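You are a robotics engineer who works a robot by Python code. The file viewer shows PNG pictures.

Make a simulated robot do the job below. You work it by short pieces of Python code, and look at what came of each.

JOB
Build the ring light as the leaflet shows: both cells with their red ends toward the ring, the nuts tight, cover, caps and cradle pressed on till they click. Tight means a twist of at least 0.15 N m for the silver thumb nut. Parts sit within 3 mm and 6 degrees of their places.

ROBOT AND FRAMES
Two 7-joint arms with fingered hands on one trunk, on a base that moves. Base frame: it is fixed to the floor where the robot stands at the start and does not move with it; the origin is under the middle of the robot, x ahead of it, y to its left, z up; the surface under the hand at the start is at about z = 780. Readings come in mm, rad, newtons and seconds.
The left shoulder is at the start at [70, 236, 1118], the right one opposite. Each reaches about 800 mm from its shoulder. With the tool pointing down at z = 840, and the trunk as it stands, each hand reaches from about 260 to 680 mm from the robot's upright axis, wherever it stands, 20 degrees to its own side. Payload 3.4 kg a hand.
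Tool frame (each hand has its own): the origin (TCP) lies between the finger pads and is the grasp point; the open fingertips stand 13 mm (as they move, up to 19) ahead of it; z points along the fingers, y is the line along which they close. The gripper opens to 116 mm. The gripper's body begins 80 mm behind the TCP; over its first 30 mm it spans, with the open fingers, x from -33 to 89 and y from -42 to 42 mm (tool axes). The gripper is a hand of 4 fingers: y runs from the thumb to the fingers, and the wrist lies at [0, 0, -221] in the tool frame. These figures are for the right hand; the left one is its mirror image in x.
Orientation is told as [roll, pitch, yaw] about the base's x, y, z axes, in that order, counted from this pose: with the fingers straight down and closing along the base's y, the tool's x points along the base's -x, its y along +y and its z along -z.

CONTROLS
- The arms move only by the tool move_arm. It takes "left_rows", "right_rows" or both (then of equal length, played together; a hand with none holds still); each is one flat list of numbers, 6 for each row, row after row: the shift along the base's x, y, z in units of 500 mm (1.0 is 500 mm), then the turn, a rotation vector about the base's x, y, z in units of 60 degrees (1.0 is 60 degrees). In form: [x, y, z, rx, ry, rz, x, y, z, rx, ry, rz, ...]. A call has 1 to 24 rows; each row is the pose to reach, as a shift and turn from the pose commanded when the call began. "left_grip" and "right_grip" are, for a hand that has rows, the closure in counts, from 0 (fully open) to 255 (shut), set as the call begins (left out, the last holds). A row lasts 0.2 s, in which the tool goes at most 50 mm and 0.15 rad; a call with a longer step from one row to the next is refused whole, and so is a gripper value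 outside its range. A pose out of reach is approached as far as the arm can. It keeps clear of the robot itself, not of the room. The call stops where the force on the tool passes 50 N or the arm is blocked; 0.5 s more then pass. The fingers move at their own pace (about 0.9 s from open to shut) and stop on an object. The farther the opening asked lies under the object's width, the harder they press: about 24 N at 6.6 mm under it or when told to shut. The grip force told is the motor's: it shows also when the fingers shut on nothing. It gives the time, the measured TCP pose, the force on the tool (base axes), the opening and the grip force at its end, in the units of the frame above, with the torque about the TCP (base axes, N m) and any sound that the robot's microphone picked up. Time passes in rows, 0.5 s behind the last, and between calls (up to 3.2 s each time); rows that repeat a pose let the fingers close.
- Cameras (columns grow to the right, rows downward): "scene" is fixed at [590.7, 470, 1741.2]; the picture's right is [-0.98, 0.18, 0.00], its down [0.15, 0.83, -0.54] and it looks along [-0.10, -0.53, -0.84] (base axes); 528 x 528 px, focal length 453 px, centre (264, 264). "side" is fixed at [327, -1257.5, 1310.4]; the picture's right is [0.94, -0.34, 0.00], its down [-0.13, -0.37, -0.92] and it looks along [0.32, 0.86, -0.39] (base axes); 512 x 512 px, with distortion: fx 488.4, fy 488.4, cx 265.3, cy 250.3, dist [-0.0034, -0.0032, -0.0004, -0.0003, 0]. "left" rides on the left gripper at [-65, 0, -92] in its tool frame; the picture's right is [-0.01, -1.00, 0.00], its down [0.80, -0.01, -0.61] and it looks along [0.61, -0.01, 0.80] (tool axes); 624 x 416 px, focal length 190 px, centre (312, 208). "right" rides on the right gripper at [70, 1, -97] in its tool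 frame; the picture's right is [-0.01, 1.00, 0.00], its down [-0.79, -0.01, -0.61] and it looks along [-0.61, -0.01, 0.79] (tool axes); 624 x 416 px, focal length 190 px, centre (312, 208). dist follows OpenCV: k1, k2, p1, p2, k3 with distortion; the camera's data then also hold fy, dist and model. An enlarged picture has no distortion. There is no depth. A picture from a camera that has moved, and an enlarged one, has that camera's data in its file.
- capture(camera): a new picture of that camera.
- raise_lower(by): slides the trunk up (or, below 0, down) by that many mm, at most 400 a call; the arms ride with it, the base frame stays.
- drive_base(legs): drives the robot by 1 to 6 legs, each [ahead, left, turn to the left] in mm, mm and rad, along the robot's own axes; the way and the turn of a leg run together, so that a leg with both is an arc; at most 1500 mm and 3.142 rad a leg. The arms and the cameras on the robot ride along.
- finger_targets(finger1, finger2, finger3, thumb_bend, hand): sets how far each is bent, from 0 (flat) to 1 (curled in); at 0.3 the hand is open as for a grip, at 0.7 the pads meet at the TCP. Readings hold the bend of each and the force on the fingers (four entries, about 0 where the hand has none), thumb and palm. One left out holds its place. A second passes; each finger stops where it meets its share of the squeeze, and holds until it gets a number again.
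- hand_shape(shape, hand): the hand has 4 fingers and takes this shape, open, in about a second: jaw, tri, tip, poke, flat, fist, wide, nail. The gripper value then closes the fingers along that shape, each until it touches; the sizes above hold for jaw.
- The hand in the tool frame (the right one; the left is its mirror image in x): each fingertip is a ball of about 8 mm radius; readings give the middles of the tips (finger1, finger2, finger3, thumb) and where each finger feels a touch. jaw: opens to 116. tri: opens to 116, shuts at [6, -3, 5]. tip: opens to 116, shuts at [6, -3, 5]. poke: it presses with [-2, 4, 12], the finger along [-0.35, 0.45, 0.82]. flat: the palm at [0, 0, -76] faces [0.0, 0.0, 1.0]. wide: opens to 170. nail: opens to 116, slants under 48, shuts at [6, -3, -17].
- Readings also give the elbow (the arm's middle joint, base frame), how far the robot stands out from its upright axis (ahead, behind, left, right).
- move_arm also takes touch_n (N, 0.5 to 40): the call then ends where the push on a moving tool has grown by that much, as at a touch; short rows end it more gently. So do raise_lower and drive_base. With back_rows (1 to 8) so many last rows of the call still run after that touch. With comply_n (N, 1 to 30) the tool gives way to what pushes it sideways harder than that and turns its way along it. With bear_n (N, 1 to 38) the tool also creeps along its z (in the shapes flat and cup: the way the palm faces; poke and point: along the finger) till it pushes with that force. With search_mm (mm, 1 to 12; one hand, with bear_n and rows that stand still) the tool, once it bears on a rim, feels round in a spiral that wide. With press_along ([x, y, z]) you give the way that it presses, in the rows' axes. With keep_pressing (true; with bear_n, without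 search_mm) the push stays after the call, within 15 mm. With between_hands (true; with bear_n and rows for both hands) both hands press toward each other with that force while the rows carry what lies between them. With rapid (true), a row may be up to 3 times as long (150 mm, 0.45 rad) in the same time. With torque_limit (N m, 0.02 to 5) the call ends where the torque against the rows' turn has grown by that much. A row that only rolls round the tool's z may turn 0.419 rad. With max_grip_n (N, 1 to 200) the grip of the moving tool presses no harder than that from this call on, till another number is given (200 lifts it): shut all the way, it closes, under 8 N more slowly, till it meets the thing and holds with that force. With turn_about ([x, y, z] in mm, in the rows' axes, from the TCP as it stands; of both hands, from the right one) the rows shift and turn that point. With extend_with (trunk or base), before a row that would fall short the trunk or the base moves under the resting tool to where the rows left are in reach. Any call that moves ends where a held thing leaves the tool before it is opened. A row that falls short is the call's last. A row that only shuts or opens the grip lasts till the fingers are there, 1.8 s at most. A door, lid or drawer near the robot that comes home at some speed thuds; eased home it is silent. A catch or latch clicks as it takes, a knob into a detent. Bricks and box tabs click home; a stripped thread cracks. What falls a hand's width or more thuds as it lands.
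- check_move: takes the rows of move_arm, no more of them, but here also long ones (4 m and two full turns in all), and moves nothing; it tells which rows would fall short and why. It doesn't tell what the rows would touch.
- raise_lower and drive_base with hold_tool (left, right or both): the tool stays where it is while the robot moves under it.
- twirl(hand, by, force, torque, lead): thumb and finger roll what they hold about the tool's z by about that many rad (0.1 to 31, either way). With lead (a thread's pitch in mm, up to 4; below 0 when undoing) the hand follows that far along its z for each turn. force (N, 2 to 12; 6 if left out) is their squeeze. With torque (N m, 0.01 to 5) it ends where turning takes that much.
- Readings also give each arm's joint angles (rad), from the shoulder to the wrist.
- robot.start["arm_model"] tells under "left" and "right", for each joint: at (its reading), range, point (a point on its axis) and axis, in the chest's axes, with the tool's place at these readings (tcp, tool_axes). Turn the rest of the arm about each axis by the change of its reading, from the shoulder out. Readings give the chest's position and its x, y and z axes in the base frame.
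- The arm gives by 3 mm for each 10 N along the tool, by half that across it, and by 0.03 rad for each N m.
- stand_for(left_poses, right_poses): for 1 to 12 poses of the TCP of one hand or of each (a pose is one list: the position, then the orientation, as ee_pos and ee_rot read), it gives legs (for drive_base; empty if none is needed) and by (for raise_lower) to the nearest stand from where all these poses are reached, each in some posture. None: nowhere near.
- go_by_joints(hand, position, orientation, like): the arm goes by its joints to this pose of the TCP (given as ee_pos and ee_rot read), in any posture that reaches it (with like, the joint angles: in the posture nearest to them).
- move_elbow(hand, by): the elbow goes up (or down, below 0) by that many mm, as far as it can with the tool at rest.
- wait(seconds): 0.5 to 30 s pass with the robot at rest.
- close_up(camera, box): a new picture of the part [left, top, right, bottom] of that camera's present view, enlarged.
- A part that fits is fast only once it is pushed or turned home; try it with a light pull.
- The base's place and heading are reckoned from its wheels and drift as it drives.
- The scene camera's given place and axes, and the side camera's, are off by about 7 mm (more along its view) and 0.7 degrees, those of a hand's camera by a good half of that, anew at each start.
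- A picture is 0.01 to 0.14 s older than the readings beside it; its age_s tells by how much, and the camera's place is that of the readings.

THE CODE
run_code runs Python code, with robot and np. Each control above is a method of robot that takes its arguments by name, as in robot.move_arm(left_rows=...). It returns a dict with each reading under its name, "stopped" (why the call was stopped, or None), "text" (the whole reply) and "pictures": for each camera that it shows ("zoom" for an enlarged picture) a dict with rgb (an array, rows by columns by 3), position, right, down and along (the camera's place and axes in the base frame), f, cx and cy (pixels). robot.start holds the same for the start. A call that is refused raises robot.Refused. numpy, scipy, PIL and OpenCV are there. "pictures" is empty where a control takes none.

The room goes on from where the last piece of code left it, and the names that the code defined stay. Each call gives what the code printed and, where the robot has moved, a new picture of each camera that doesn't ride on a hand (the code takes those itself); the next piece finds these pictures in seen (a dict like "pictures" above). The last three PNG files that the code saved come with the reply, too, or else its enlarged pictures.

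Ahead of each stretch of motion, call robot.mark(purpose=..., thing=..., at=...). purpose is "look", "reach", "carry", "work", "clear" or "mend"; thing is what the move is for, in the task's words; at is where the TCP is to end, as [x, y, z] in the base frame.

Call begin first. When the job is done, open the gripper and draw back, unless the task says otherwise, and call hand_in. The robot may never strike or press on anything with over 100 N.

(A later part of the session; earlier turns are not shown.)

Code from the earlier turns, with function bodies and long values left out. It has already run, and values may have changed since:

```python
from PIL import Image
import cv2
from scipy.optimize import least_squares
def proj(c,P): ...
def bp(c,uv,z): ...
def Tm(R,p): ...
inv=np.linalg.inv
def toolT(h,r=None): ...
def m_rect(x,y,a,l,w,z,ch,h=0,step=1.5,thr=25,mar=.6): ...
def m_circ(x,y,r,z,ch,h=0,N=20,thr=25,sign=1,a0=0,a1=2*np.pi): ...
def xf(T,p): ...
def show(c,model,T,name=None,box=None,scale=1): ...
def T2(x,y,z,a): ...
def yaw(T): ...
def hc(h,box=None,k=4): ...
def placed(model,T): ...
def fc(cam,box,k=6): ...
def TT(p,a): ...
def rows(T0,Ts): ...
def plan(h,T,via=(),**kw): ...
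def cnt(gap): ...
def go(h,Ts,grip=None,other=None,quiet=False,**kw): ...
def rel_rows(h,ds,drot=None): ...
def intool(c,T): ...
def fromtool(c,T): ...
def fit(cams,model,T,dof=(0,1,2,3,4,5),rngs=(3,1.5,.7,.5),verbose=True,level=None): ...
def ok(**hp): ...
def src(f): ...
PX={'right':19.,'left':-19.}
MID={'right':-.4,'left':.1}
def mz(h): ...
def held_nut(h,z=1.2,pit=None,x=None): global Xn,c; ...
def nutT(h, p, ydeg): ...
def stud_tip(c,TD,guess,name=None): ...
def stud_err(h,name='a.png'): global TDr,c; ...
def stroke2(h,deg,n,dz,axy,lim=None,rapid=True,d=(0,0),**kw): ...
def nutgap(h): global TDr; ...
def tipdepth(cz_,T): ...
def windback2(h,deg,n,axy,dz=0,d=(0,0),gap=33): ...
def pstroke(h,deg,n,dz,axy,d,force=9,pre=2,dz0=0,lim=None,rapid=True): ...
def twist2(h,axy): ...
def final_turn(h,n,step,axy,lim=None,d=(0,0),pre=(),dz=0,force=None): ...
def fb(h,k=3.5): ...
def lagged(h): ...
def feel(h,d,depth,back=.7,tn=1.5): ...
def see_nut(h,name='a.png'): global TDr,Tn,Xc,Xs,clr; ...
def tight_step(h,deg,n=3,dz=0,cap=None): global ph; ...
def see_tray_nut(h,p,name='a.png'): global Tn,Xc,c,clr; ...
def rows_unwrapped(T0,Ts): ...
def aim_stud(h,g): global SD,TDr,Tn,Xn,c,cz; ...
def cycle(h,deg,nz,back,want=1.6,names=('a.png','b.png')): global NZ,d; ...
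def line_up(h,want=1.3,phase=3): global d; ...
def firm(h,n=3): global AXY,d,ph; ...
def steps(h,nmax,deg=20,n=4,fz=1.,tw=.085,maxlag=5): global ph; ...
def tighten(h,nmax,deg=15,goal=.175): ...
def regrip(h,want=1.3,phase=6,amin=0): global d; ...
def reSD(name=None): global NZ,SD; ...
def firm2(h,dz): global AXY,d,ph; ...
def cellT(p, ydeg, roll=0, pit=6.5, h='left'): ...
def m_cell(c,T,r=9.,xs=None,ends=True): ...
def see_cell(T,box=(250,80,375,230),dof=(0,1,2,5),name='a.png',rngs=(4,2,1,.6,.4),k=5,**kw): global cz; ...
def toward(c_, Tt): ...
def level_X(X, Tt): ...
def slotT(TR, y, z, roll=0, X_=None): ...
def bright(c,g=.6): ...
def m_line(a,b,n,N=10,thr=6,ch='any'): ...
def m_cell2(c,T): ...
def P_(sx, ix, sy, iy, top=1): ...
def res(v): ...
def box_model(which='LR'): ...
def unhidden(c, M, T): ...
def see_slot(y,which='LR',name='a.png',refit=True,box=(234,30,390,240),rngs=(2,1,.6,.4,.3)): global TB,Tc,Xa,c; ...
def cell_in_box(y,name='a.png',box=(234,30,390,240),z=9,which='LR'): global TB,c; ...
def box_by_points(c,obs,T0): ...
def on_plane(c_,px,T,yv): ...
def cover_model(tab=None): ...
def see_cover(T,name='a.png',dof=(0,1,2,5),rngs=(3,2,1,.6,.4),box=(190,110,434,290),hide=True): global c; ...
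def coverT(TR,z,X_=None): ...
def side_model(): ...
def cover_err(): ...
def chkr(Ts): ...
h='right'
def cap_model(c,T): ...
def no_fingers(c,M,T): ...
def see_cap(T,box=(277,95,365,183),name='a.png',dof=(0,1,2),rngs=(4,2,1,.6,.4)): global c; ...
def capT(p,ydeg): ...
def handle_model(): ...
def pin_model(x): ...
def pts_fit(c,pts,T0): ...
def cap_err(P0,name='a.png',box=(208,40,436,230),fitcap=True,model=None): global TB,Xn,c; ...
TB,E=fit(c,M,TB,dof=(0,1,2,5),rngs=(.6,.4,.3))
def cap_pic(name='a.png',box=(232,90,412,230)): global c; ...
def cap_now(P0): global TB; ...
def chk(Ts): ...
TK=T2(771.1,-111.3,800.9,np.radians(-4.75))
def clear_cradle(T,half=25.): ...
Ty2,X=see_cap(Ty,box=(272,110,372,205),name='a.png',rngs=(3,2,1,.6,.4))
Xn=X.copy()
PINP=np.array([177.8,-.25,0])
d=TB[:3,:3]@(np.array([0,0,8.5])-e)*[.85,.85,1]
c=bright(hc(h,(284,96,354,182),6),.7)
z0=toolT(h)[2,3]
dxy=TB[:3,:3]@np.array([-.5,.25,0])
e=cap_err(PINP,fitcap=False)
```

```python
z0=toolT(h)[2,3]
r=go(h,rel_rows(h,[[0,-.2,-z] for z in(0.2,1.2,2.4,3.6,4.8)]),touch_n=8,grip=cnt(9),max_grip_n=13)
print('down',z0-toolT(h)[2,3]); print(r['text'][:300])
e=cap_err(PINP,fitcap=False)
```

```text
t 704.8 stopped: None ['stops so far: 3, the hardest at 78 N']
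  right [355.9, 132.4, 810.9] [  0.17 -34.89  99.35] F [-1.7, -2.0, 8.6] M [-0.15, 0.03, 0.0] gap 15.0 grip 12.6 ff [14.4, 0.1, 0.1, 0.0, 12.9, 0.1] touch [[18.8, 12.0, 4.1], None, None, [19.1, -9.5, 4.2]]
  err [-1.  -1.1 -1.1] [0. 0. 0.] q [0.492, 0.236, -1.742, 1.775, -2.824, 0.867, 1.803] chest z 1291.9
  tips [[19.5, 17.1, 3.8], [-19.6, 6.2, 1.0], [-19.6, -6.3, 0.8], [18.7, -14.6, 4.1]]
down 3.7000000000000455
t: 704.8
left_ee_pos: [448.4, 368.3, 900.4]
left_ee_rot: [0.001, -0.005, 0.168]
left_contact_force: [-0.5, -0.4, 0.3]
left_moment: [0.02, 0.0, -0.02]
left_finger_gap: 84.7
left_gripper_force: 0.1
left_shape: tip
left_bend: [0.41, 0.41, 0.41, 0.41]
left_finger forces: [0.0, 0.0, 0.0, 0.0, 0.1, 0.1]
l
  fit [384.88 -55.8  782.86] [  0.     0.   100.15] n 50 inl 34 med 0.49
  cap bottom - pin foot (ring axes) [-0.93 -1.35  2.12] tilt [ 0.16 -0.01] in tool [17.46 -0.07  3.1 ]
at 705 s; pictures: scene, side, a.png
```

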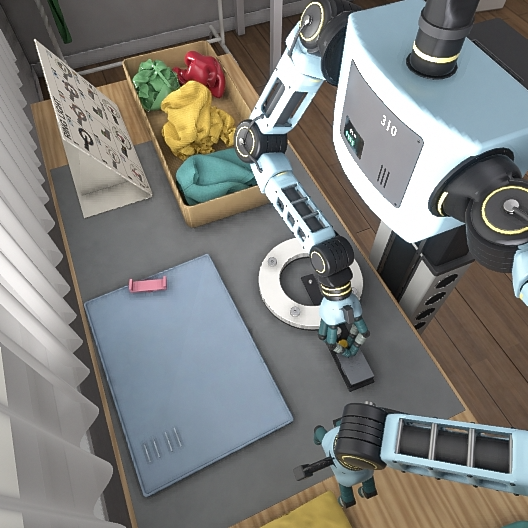

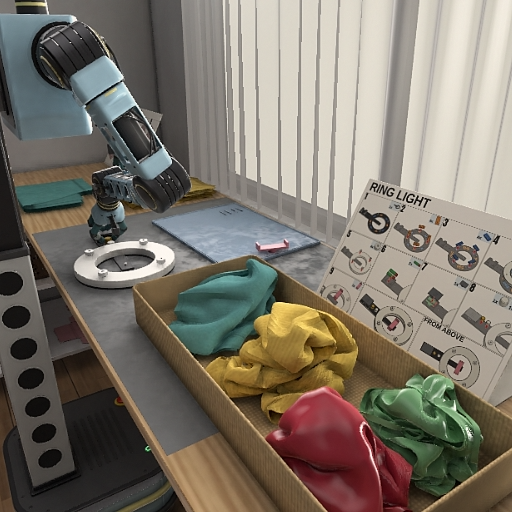

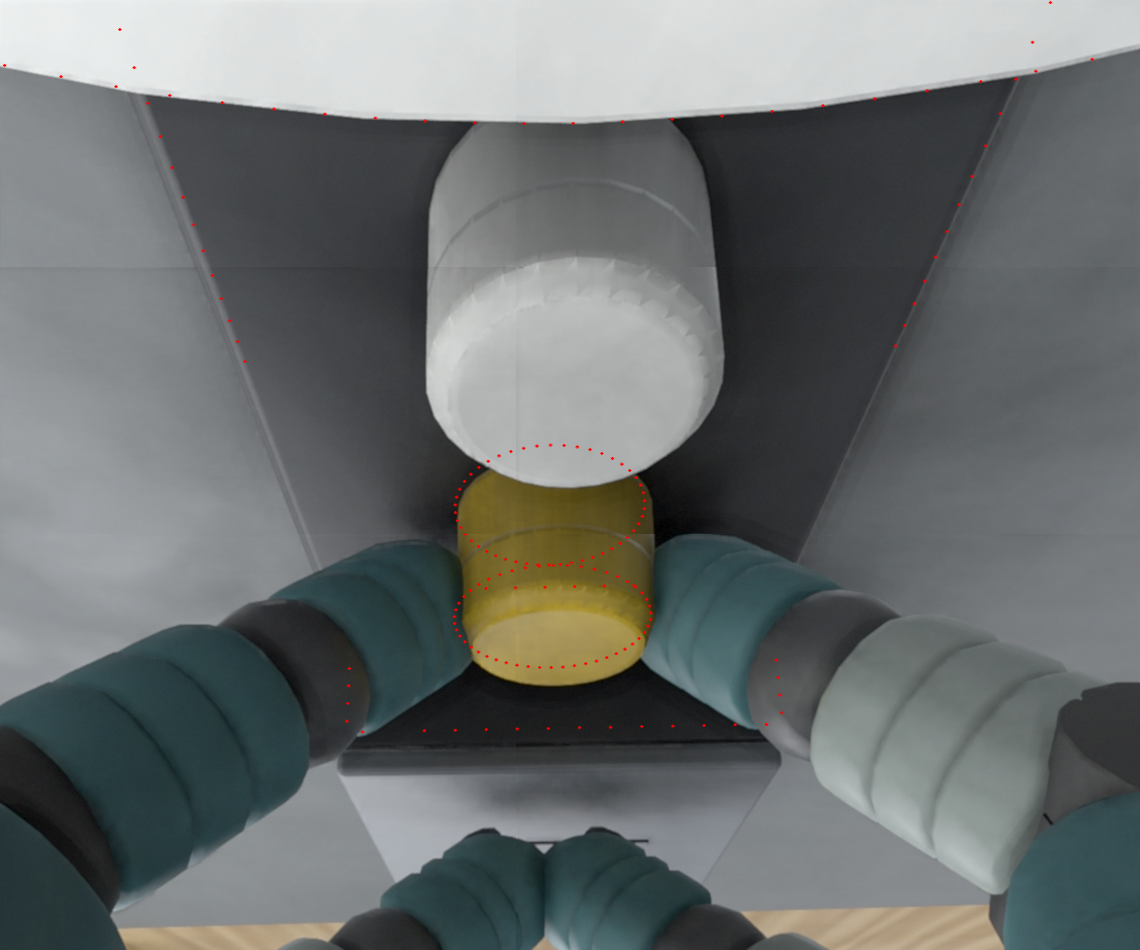

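```python
z0=toolT(h)[2,3]
r=go(h,rel_rows(h,[[-.5,-.8,0],[-.8,-1.3,-.3],[-.8,-1.3,-1.2],[-.8,-1.3,-2.1]]),touch_n=7,grip=cnt(7),max_grip_n=18)
print('down',z0-toolT(h)[2,3]); print([l for l in r['text'].split('\n') if 'heard' in l or 'sound' in l])
e=cap_err(PINP,fitcap=False)
```

```text
t 706.1 stopped: None ['heard: snap', 'stops so far: 3, the hardest at 78 N']
  right [355.6, 133.2, 810.3] [  0.11 -34.89  99.41] F [-0.2, -3.0, 12.6] M [-0.16, -0.05, -0.01] gap 15.0 grip 17.9 ff [19.1, 0.0, 0.1, 0.1, 19.9, 0.0] touch [[19.2, 11.0, 4.0], None, None, [18.0, -10.2, 4.3]]
  err [-0.5 -2.1 -1.5] [-0.01  0.05 -0.02] q [0.487, 0.236, -1.742, 1.773, -2.831, 0.866, 1.803] chest z 1291.9
  tips [[18.5, 15.3, 3.9], [-18.6, 5.6, 0.7], [-19.3, -4.7, 0.2], [17.8, -14.0, 3.6]]
down 0.6000000000000227
['heard: snap']
  fit [383.99 -54.95 782.28] [  0.     0.   100.03] n 51 inl 33 med 0.54
  cap bottom - pin foot (ring axes) [-1.66 -0.47  0.56] tilt [ 0.13 -0.05] in tool [17.46 -0.07  3.1 ]
at 706 s; pictures: scene, side, a.png
```

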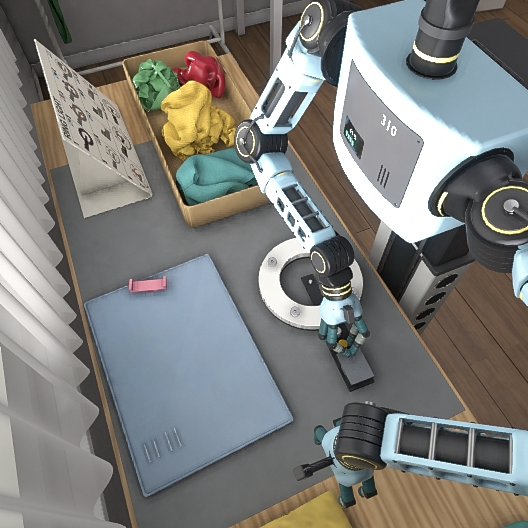

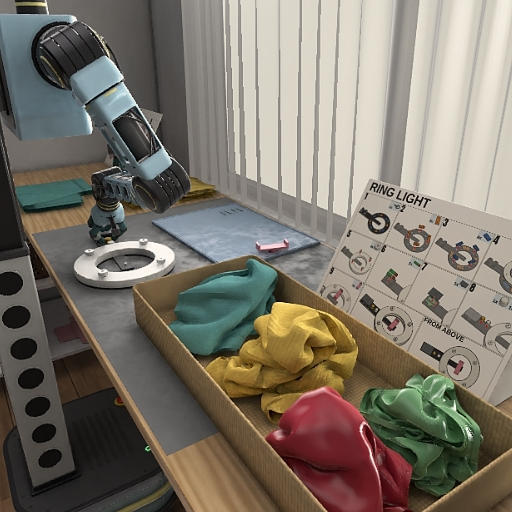

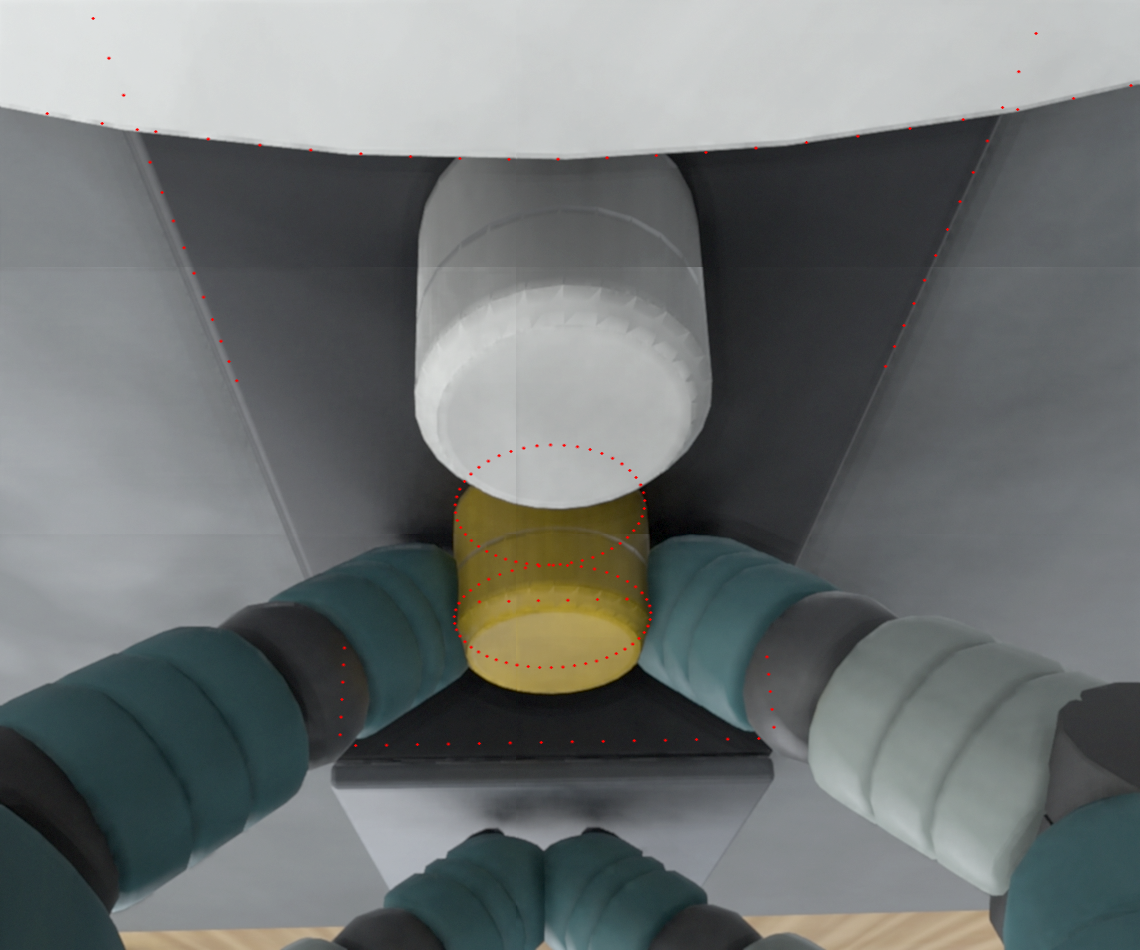

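```python
z0=toolT(h)[2,3]
r=go(h,rel_rows(h,[[0,-.2,z] for z in(1.5,3,4.2,5.2,5.2,5.2)]),max_grip_n=13)
print('up',toolT(h)[2,3]-z0); print([l for l in r['text'].split('\n') if 'heard' in l or 'sound' in l or 'mean' in l])
e=cap_err(PINP,fitcap=False)
```

```text
t 707.6 stopped: None ['stops so far: 3, the hardest at 78 N']
  right [355.6, 131.7, 811.5] [  0.11 -34.89  99.41] F [0.0, -0.8, 2.5] M [-0.02, -0.01, 0.0] gap 15.7 grip 13.1 ff [13.5, 0.0, 0.0, 0.0, 13.4, 0.0] touch [[18.6, 11.7, 4.0], None, None, [19.5, -10.6, 3.2]]
  err [0.  1.3 4. ] [0. 0. 0.] q [0.485, 0.239, -1.742, 1.78, -2.834, 0.869, 1.805] chest z 1292.2
  tips [[18.5, 15.3, 3.9], [-19.2, 5.5, 1.5], [-18.7, -6.0, 0.8], [18.6, -15.5, 3.8]]
up 1.2000000000000455
['left_mean force: [0.27, 0.02, 0.36]', 'right_mean force: [-0.1, -0.96, 2.74]']
  fit [383.29 -55.37 782.66] [ 0.    0.   99.93] n 52 inl 34 med 0.5
  cap bottom - pin foot (ring axes) [-1.66 -0.07  1.66] tilt [ 0.14 -0.09] in tool [17.46 -0.07  3.1 ]
at 708 s; pictures: scene, side, a.png
```

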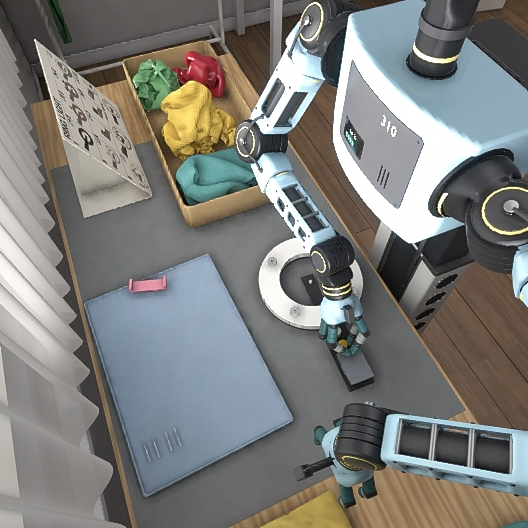

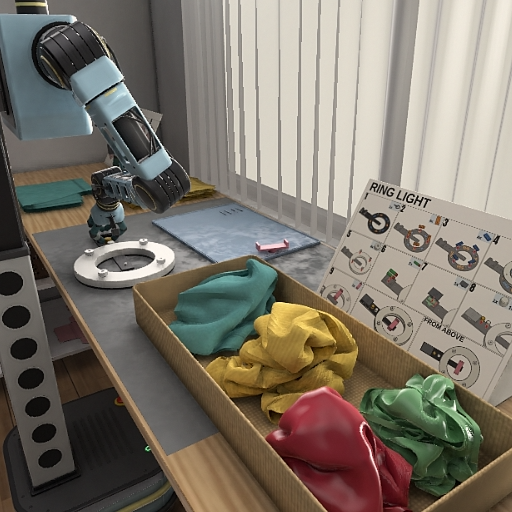

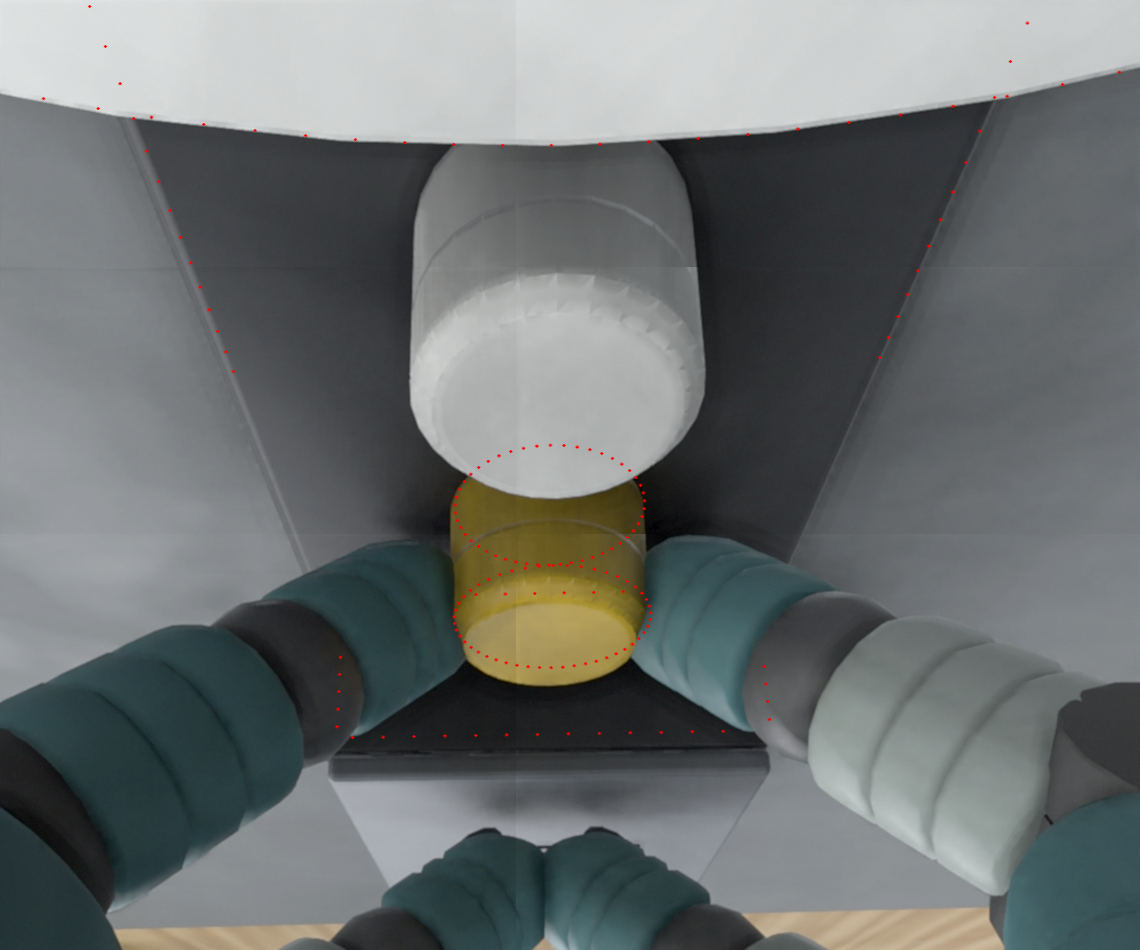

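```python
z0=toolT(h)[2,3]
r=go(h,rel_rows(h,[[0,-.2,z] for z in(1.5,3.1,3.1,3.1)]))
print('up',toolT(h)[2,3]-z0); print([l for l in r['text'].split('\n') if 'heard' in l or 'sound' in l or 'mean' in l])
e=cap_err(PINP,fitcap=False)
```

```text
t 708.5 stopped: None ['stops so far: 3, the hardest at 78 N']
  right [354.6, 133.4, 812.4] [  0.11 -34.89  99.41] F [0.6, -3.1, -2.6] M [0.04, -0.02, -0.01] gap 15.9 grip 12.5 ff [12.8, 0.1, 0.1, 0.0, 13.0, 0.0] touch [[18.8, 11.0, 4.5], None, None, [18.8, -9.8, 3.4]]
  err [ 1.  -1.9  2.2] [0. 0. 0.] q [0.485, 0.237, -1.74, 1.782, -2.834, 0.873, 1.805] chest z 1292.1
  tips [[18.5, 15.3, 3.9], [-19.2, 5.5, 1.5], [-18.7, -6.0, 0.8], [18.6, -15.5, 3.8]]
up 0.8999999999999773
['left_mean force: [-0.4, 0.26, 0.18]', 'right_mean force: [0.31, -2.16, -3.23]']
  fit [384.83 -54.96 782.56] [ 0.    0.   99.93] n 49 inl 32 med 0.41
  cap bottom - pin foot (ring axes) [-1.37  0.14  2.33] tilt [0.16 0.05] in tool [17.46 -0.07  3.1 ]
at 709 s; pictures: scene, side, a.png
```

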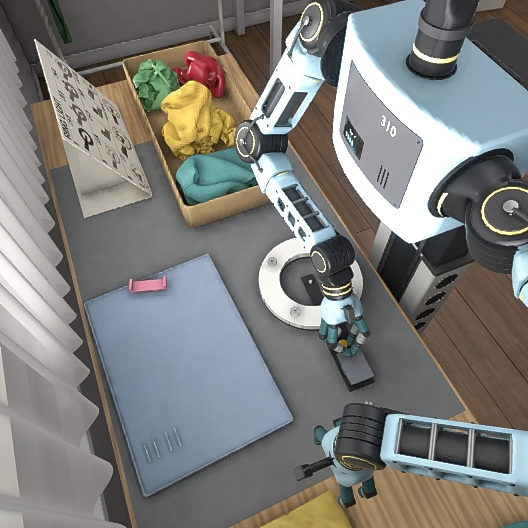

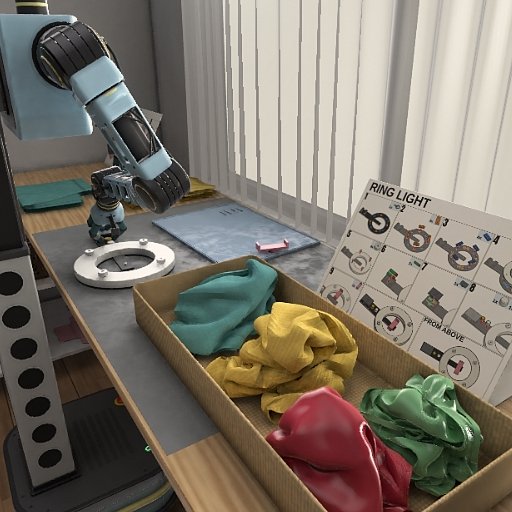

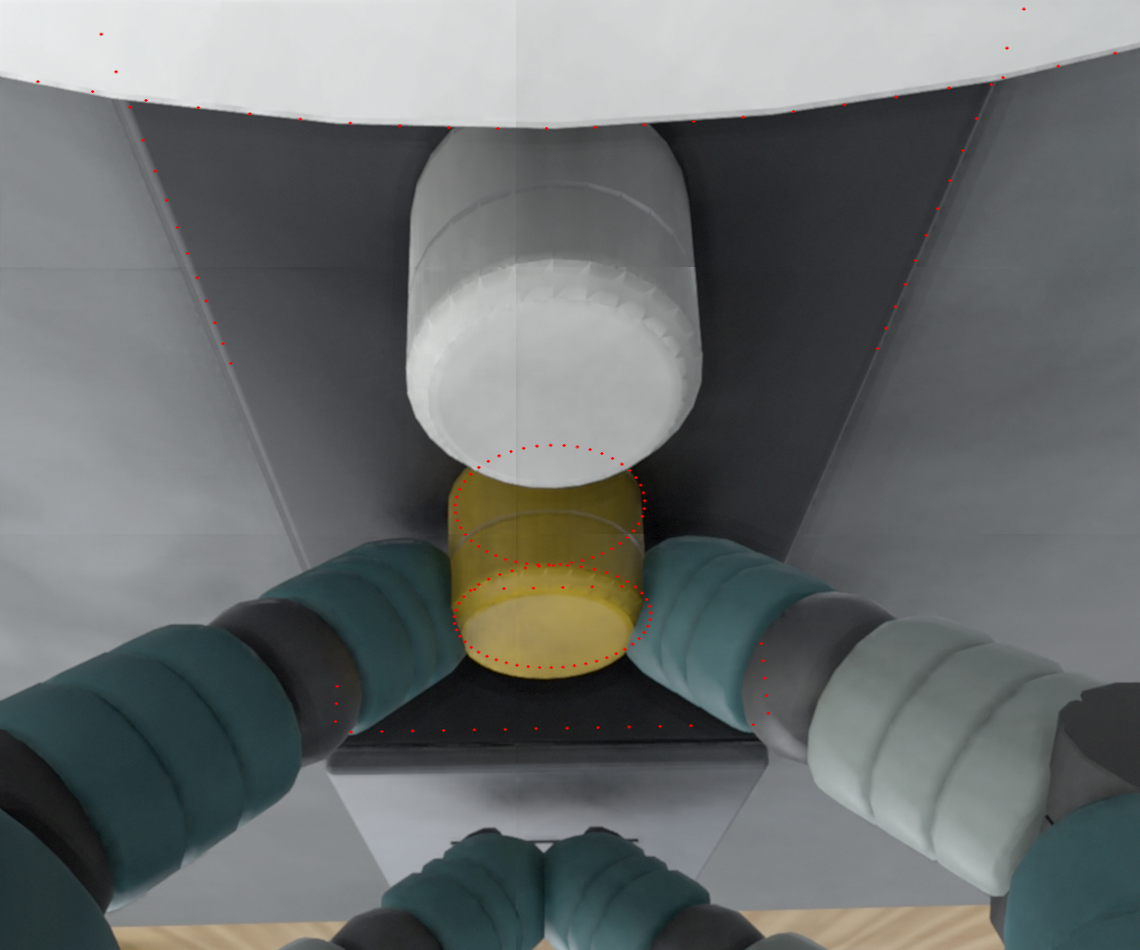

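```python
print(TK[:3,3],np.degrees(yaw(TK)))
Tp=TT([771,-111.5,806],np.radians(-4.75)); Tq=TT([384.5,-56,803],np.radians(9.9))
Th=Tp.copy(); Th[2,3]+=45; Th[0,3]-=0
T0=toolT(h); V1=T0[:3,3]+[0,0,60]
Ts=plan(h,Th,via=[V1],v=42,rwin=(.1,.92),w=.14); print(len(Ts))
r=robot.check_move(right_rows=rows(T0,Ts+[Tp])); print(r['text'][:700])
c=fc('side',(340,170,512,400),4); Image.fromarray(c['rgb'].astype(np.uint8)).save('a.png')
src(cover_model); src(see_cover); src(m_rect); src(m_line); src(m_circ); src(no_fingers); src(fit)
```

```text
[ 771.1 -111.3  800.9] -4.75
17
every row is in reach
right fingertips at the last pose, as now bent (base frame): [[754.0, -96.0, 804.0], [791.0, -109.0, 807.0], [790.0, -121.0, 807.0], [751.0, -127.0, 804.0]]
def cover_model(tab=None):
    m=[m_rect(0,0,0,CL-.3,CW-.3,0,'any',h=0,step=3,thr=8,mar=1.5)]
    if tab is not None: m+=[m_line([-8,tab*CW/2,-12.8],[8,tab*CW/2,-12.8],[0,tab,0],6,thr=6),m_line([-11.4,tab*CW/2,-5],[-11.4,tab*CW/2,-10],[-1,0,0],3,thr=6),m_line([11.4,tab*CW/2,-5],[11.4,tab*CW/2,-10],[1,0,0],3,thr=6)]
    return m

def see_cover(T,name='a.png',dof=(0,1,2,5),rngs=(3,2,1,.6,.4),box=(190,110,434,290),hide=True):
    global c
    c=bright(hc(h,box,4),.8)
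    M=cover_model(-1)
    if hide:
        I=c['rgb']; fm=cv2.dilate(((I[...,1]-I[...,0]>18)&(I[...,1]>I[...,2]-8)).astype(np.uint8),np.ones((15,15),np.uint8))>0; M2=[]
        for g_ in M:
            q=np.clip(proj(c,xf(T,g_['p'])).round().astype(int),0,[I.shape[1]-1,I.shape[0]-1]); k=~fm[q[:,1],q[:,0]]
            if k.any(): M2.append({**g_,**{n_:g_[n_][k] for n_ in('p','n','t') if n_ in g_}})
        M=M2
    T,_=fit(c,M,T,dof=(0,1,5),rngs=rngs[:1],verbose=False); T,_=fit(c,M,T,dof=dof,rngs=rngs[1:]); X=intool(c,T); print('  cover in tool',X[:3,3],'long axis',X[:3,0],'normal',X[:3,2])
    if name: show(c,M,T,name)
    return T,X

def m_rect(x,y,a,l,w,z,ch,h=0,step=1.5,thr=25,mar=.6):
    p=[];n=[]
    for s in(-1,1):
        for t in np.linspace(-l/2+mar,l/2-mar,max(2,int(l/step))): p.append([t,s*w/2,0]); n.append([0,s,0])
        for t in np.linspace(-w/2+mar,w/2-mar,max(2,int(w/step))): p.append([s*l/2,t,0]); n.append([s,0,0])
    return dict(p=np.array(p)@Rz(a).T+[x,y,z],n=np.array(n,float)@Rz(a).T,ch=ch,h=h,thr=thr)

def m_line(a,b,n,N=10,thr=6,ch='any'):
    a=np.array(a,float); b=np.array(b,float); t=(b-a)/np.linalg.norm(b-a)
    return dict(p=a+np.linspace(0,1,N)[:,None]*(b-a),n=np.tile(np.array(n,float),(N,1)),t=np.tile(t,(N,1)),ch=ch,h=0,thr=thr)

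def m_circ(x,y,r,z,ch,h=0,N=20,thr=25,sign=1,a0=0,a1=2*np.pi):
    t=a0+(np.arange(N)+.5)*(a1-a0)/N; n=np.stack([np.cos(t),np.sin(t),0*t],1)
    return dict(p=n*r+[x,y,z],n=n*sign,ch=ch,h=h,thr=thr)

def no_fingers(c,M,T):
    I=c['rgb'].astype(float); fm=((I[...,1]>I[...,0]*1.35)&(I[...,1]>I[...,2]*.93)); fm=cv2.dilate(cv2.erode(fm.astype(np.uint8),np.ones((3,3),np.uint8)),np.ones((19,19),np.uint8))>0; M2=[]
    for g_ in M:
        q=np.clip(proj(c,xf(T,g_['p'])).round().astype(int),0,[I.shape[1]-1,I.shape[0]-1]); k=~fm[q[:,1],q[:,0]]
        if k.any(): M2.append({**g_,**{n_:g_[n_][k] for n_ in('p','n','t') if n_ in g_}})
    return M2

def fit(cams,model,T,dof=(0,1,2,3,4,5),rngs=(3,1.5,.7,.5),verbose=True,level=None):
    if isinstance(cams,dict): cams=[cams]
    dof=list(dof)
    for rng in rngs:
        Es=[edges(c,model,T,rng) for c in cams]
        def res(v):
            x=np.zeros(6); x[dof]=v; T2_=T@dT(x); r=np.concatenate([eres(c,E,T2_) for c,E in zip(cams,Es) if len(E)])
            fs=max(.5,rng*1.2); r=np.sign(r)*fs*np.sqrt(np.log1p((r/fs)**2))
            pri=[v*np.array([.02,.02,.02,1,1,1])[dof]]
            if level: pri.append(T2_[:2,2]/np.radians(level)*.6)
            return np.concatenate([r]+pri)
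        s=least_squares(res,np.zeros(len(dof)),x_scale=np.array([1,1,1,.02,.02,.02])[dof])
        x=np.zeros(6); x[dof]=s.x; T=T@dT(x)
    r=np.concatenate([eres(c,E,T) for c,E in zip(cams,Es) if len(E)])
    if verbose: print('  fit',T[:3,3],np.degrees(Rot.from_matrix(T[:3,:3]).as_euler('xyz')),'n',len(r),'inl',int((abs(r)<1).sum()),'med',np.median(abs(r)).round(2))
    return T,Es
at 709 s; pictures: scene, side, a.png
```

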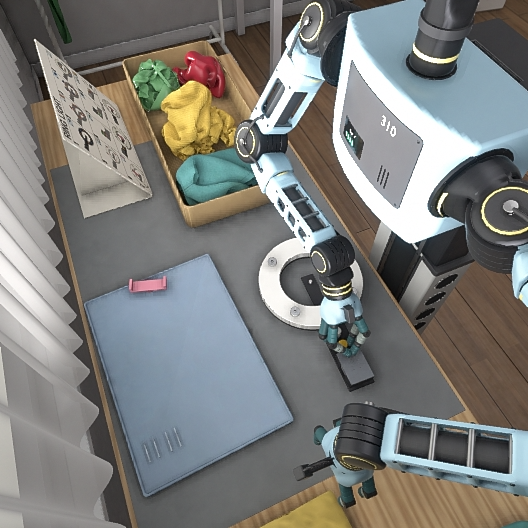

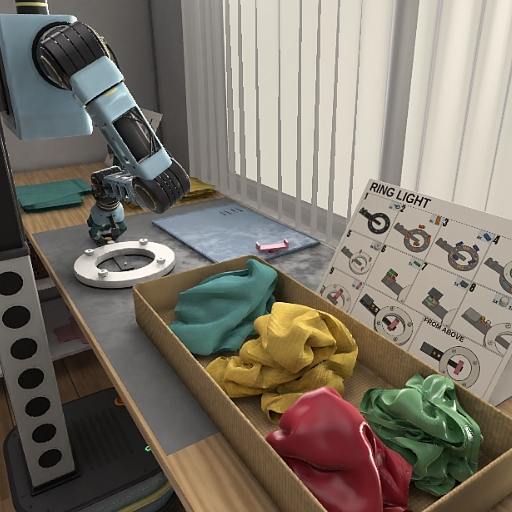

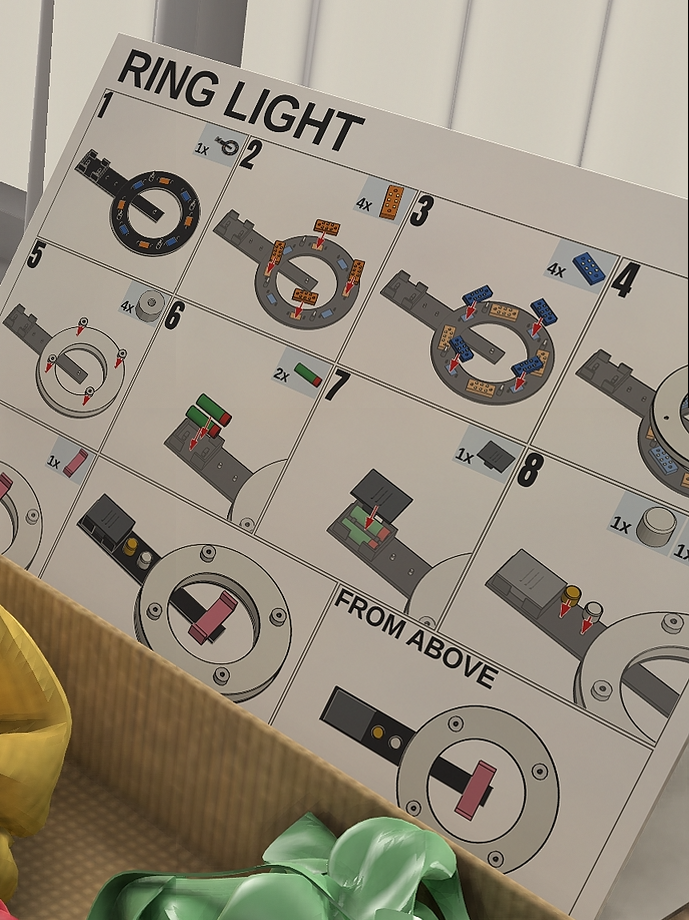

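```python
c=fc('side',(412,335,492,395),6); I=c['rgb'].astype(np.uint8); print(I.shape); Image.fromarray(cv2.resize(I,None,fx=2,fy=2,interpolation=cv2.INTER_CUBIC)).save('a.png')
```

```text
(511, 512, 3)
at 709 s; pictures: a.png
```

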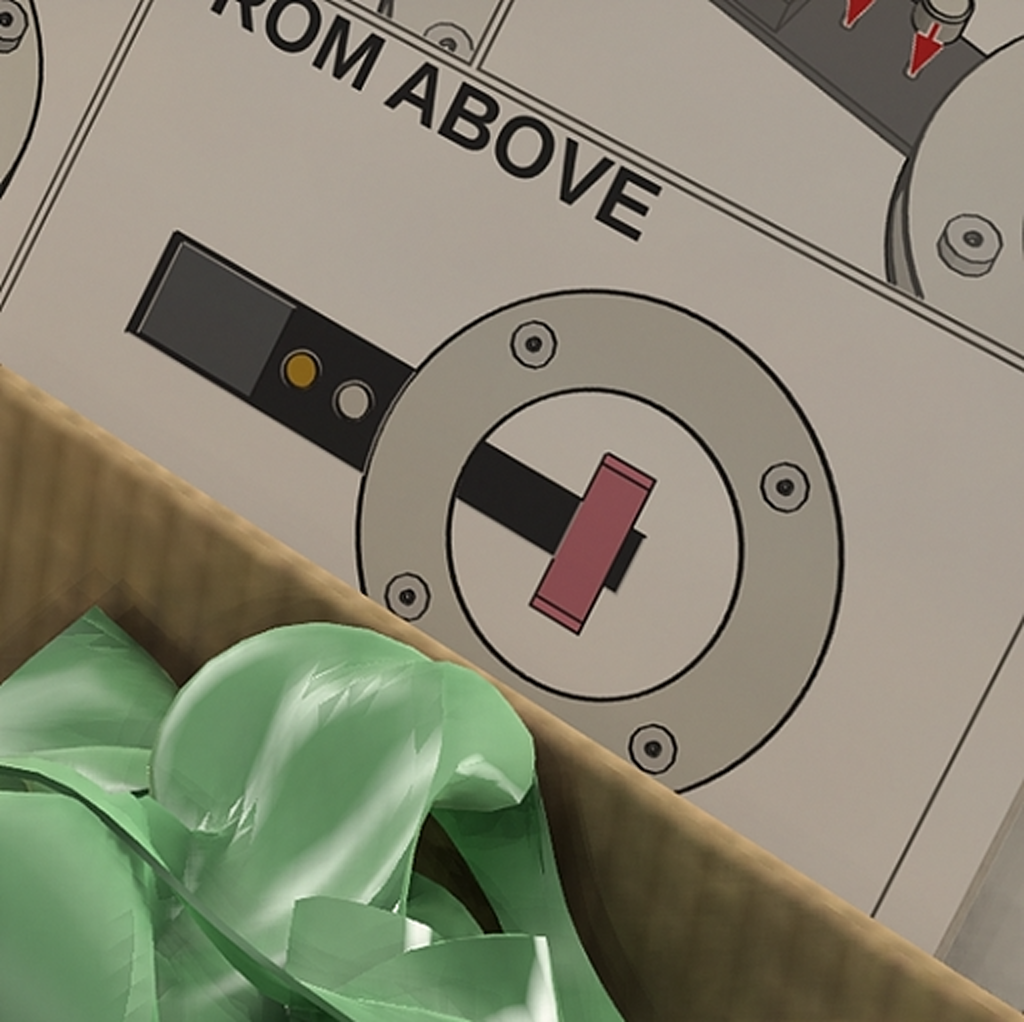

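```python
T0=toolT(h); p=T0[:3,3]
robot.mark(purpose='clear',thing='yellow cap',at=[float(p[0]),float(p[1]),float(p[2]+24)])
r=go(h,rel_rows(h,[[0,-.3,0],[0,-.3,.3],[0,-.3,7],[0,-.3,24]]),grip=cnt(38))
c=bright(hc(h,(208,20,436,230),4),.8); Image.fromarray(c['rgb'].astype(np.uint8)).save('a.png')
robot.mark(purpose='reach',thing='pink cradle',at=[771,-111.5,806])
T0=toolT(h); Th=TT([771,-111.5,806+42],np.radians(-4.75))
Ts=plan(h,Th,via=[T0[:3,3]+[12,0,40],Th[:3,3]+[-30,15,25]],v=42,rwin=(.05,.92),w=.14); print(len(Ts),ok(right=Ts))
if ok(right=Ts)=='ok':
    r=go(h,Ts)
    c=hc(h,(200,60,424,290),4); Image.fromarray(c['rgb'].astype(np.uint8)).save('b.png')
```

```text
t 711.5 stopped: None ['stops so far: 3, the hardest at 78 N']
  right [354.7, 131.9, 838.3] [  0.17 -34.89  99.41] F [0.3, 0.5, 0.2] M [0.02, 0.01, 0.02] gap 39.4 grip 0.0 ff [0.0, 0.0, 0.1, 0.0, 0.1, 0.1] touch None
  err [-0.1  1.2 -1.9] [ 0.01 -0.05 -0.03] q [0.501, 0.253, -1.717, 1.876, -2.815, 0.953, 1.806] chest z 1292.1
  tips [[19.4, 26.4, 3.6], [-18.9, 27.6, 3.5], [-18.5, -27.6, 4.0], [19.2, -26.7, 3.7]]
16 ok
t 715.5 stopped: None ['stops so far: 3, the hardest at 78 N']
  right [772.5, -111.5, 847.3] [-0.23 -0.17 -4.58] F [0.1, 1.3, -0.1] M [-0.02, 0.02, -0.01] gap 39.4 grip 0.0 ff [0.1, 0.0, 0.0, 0.1, 0.0, 0.0] touch None
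  err [-1.5  0.   0.7] [ 0.24  0.15 -0.17] q [0.77, 0.396, -0.955, 1.18, -2.328, 1.48, 2.443] chest z 1292.3
  tips [[19.4, 26.4, 3.6], [-18.9, 27.6, 3.5], [-18.5, -27.6, 4.0], [19.2, -26.7, 3.7]]
at 716 s; pictures: scene, side, a.png, b.png
```

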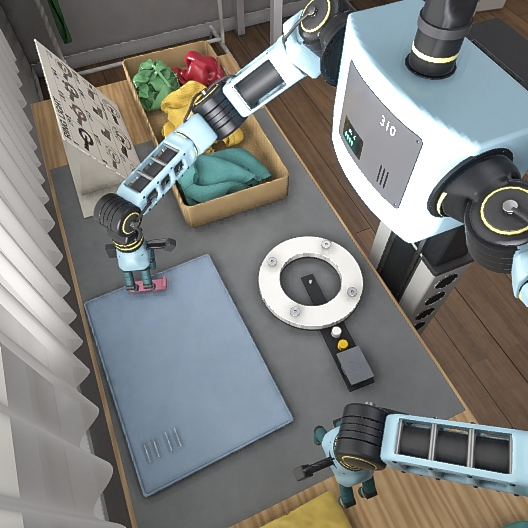

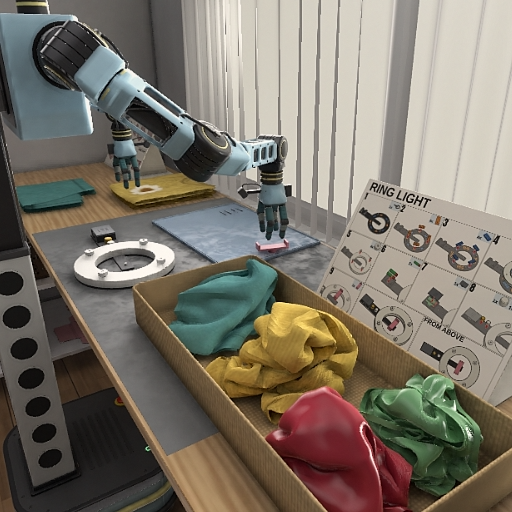

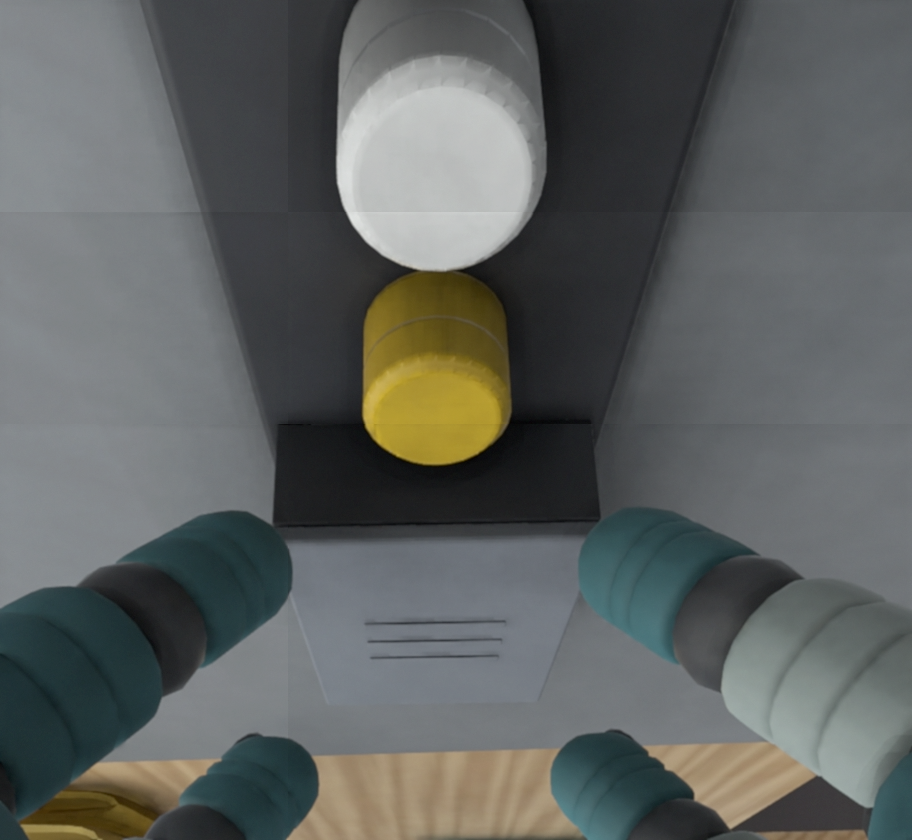

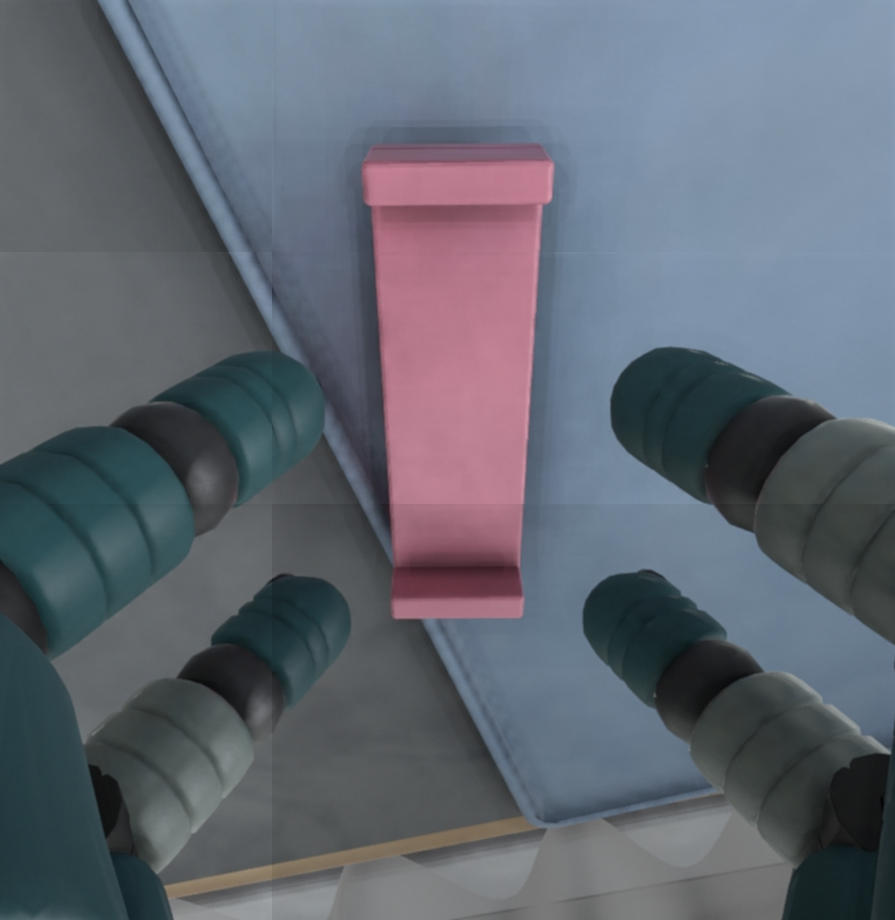

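```python
KL,KW,KH,KT=42.5,13.6,12.7,5.
def cradle_model(KL=42.5,KW=13.6,KH=12.7,KT=5.):
    m=[]
    for s in(-1,1):
        m+=[m_line([-30,s*(KW-.15),-.3],[33,s*(KW-.15),-.3],[0,s,0],22,thr=8)]
        for e_ in(-1,1): m+=[m_line([e_*(KL-1),s*(KW-.15),KH-.3],[e_*(KL-KT+1),s*(KW-.15),KH-.3],[0,s,0],4,thr=8)]
    m+=[m_line([KL-.2,-11,KH-.2],[KL-.2,11,KH-.2],[1,0,0],12,thr=8),m_line([-KL+KT-.2,-11,KH-.2],[-KL+KT-.2,11,KH-.2],[1,0,0],12,thr=6),
        m_line([KL-KT,-11,0],[KL-KT,11,0],[1,0,0],12,thr=8),m_line([-KL+.1,-11,-4.2],[-KL+.1,11,-4.2],[-1,0,0],12,thr=8)]
    return m
def see_cradle(T,box=(250,70,380,240),name='a.png',dof=(0,1,2,5),rngs=(3,2,1,.6,.4),k=6):
    global c
    c=hc(h,box,k)
    for rg in rngs:
        M=no_fingers(c,cradle_model(),T); T,_=fit(c,M,T,dof=(0,1,5) if rg>2.5 else dof,rngs=(rg,),verbose=rg==rngs[-1])
    X=intool(c,T); print('  cradle in tool',X[:3,3],'long axis',X[:3,0],'normal',X[:3,2])
    if name: show(c,M,T,name)
    return T,X
Tk,Xk=see_cradle(TK)
```

```text
fit [ 772.75 -111.35  801.19] [ 0.    0.   -4.89] n 88 inl 54 med 0.37
  cradle in tool [ 0.05 -1.24 47.52] long axis [-1.   -0.01  0.  ] normal [-0.   -0.01 -1.  ]
at 716 s; pictures: a.png
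```

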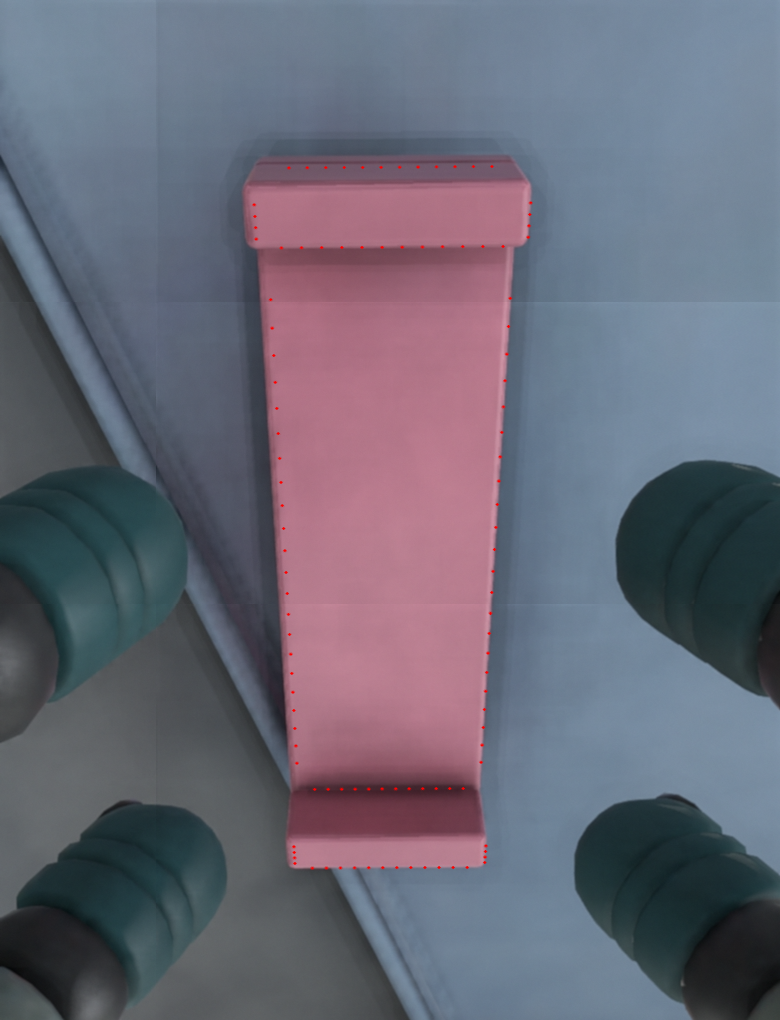

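```python
cK1=c; print(c['rgb'].shape)
obs1=[((-1,0,1,-1),(245,185)),((-1,0,1,1),(530.5,183)),((-1,1,1,-1),(246,246)),((-1,1,1,1),(528.5,245)),
      ((1,1,0,-1),(291,789.5)),((1,1,0,1),(480,788.5)),((1,1,1,-1),(287.5,836.5)),((1,1,1,1),(486.5,835.5)),((1,0,1,-1),(288,868)),((1,0,1,1),(485.5,867)),
      ((-1,0,-1,-1),(258,157.5)),((-1,0,-1,1),(513.5,156))]
def kp(k,q):
    e_,inn,lv,s=k; L,W,H,Tt,Pt=q
    return np.array([e_*(L-inn*Tt),s*W,{1:H,0:0,-1:-Pt}[lv]])
for zf in(799.5,801,802.5):
    def res(v): T=T2(v[0],v[1],zf,v[2]); return np.concatenate([proj(cK1,xf(T,kp(k,v[3:])))-np.array(p) for k,p in obs1])
    s=least_squares(res,[772.7,-111.4,-.085,42.5,13.6,12.7,5,4.5]); print(zf,s.x[:2],np.degrees(s.x[2]),s.x[3:],np.abs(s.fun).max().round(1))
# rim
for px in[(0,185),(130,440),(270,720),(415,1000)]:
    P=on_plane(cK1,px,790.8); print(px,P,xf(inv(Tk),P))
```

```text
(1020, 780, 3)
799.5 [ 773.41 -111.85] -4.877241396835279 [43.56 14.18 11.6   5.52  6.64] 1.7
801 [ 772.74 -111.8 ] -4.877241399266094 [43.09 14.03 11.48  5.46  6.57] 1.7
802.5 [ 772.07 -111.76] -4.877241396384634 [42.62 13.87 11.35  5.41  6.49] 1.7
Traceback (most recent call last):
  File "code415", line 13, in <module>
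    P=on_plane(cK1,px,790.8); print(px,P,xf(inv(Tk),P))
TypeError: on_plane() missing 1 required positional argument: 'yv'
at 716 s; pictures: none, as the robot has not moved
```

```python
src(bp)
Tk=T2(772.74,-111.8,801,np.radians(-4.88))
for px in[(0,185),(130,440),(270,720),(415,1000)]:
    P=bp(cK1,px,790.8); print(px,P,xf(inv(Tk),P))
```

```text
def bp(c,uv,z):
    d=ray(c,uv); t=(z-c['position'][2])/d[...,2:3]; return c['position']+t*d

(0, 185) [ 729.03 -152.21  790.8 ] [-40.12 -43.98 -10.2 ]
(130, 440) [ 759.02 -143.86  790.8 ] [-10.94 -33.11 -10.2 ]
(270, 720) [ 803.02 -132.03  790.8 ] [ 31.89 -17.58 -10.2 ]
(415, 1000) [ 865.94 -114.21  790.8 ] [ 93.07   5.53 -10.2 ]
at 716 s; pictures: none, as the robot has not moved
```

```python
def cradle_model(KL=43.05,KW=14.,KH=11.6,KT=5.4):
    m=[]
    for s in(-1,1):
        m+=[m_line([-30,s*(KW-.05),-.3],[33,s*(KW-.05),-.3],[0,s,0],22,thr=8)]
        for e_ in(-1,1): m+=[m_line([e_*(KL-1),s*(KW-.05),KH-.3],[e_*(KL-KT+1),s*(KW-.05),KH-.3],[0,s,0],4,thr=8)]
    m+=[m_line([KL,-11,KH-.1],[KL,11,KH-.1],[1,0,0],12,thr=8),m_line([-KL+KT,-11,KH-.1],[-KL+KT,11,KH-.1],[1,0,0],12,thr=6),
        m_line([KL-KT,-11,0],[KL-KT,11,0],[1,0,0],12,thr=8),m_line([-KL,-11,KH-.1],[-KL,11,KH-.1],[-1,0,0],12,thr=6)]
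    return m
print(MID,PX)
Xt=Tm(np.diag([-1.,1,-1]),[0,MID[h],5.2])
Tg=toward(cK1,Tk@inv(Xt)); print(Tg[:3,3]-toolT(h)[:3,3])
Tg[2,3]+=11; T1=Tg.copy(); T1[2,3]+=14; T2_=Tg.copy(); T2_[2,3]+=3
r=go(h,[T1,T2_,Tg],grip=cnt(36))
Tk2,Xk=see_cradle(Tk,box=(240,90,390,290),k=5)
print(toward(c,Tk2@inv(Xt))[:3,3]-toolT(h)[:3,3])
```

```text
{'right': -0.4, 'left': 0.1} {'right': 19.0, 'left': -19.0}
[  0.01  -1.59 -42.5 ]
t 716.6 stopped: None ['stops so far: 3, the hardest at 78 N']
  right [771.6, -112.2, 816.8] [ 0.17 -0.23 -4.98] F [0.2, 0.1, 0.3] M [-0.02, -0.01, 0.04] gap 35.2 grip 0.0 ff [0.0, 0.1, 0.0, 0.0, 0.0, 0.1] touch None
  err [ 0.91 -0.89 -1.  ] [-0.03  0.25  0.06] q [0.747, 0.361, -0.967, 1.08, -2.342, 1.393, 2.416] chest z 1292.3
  tips [[19.1, 26.2, 5.0], [-18.8, 25.8, 4.9], [-18.4, -26.2, 5.6], [18.9, -26.3, 4.3]]
  fit [ 771.55 -110.38  800.15] [ 0.    0.   -4.92] n 96 inl 84 med 0.29
  cradle in tool [-1.04 -0.53 15.28] long axis [-1.  0.  0.] normal [-0.  0. -1.]
[  1.08  -0.21 -10.08]
at 717 s; pictures: scene, side, a.png
```

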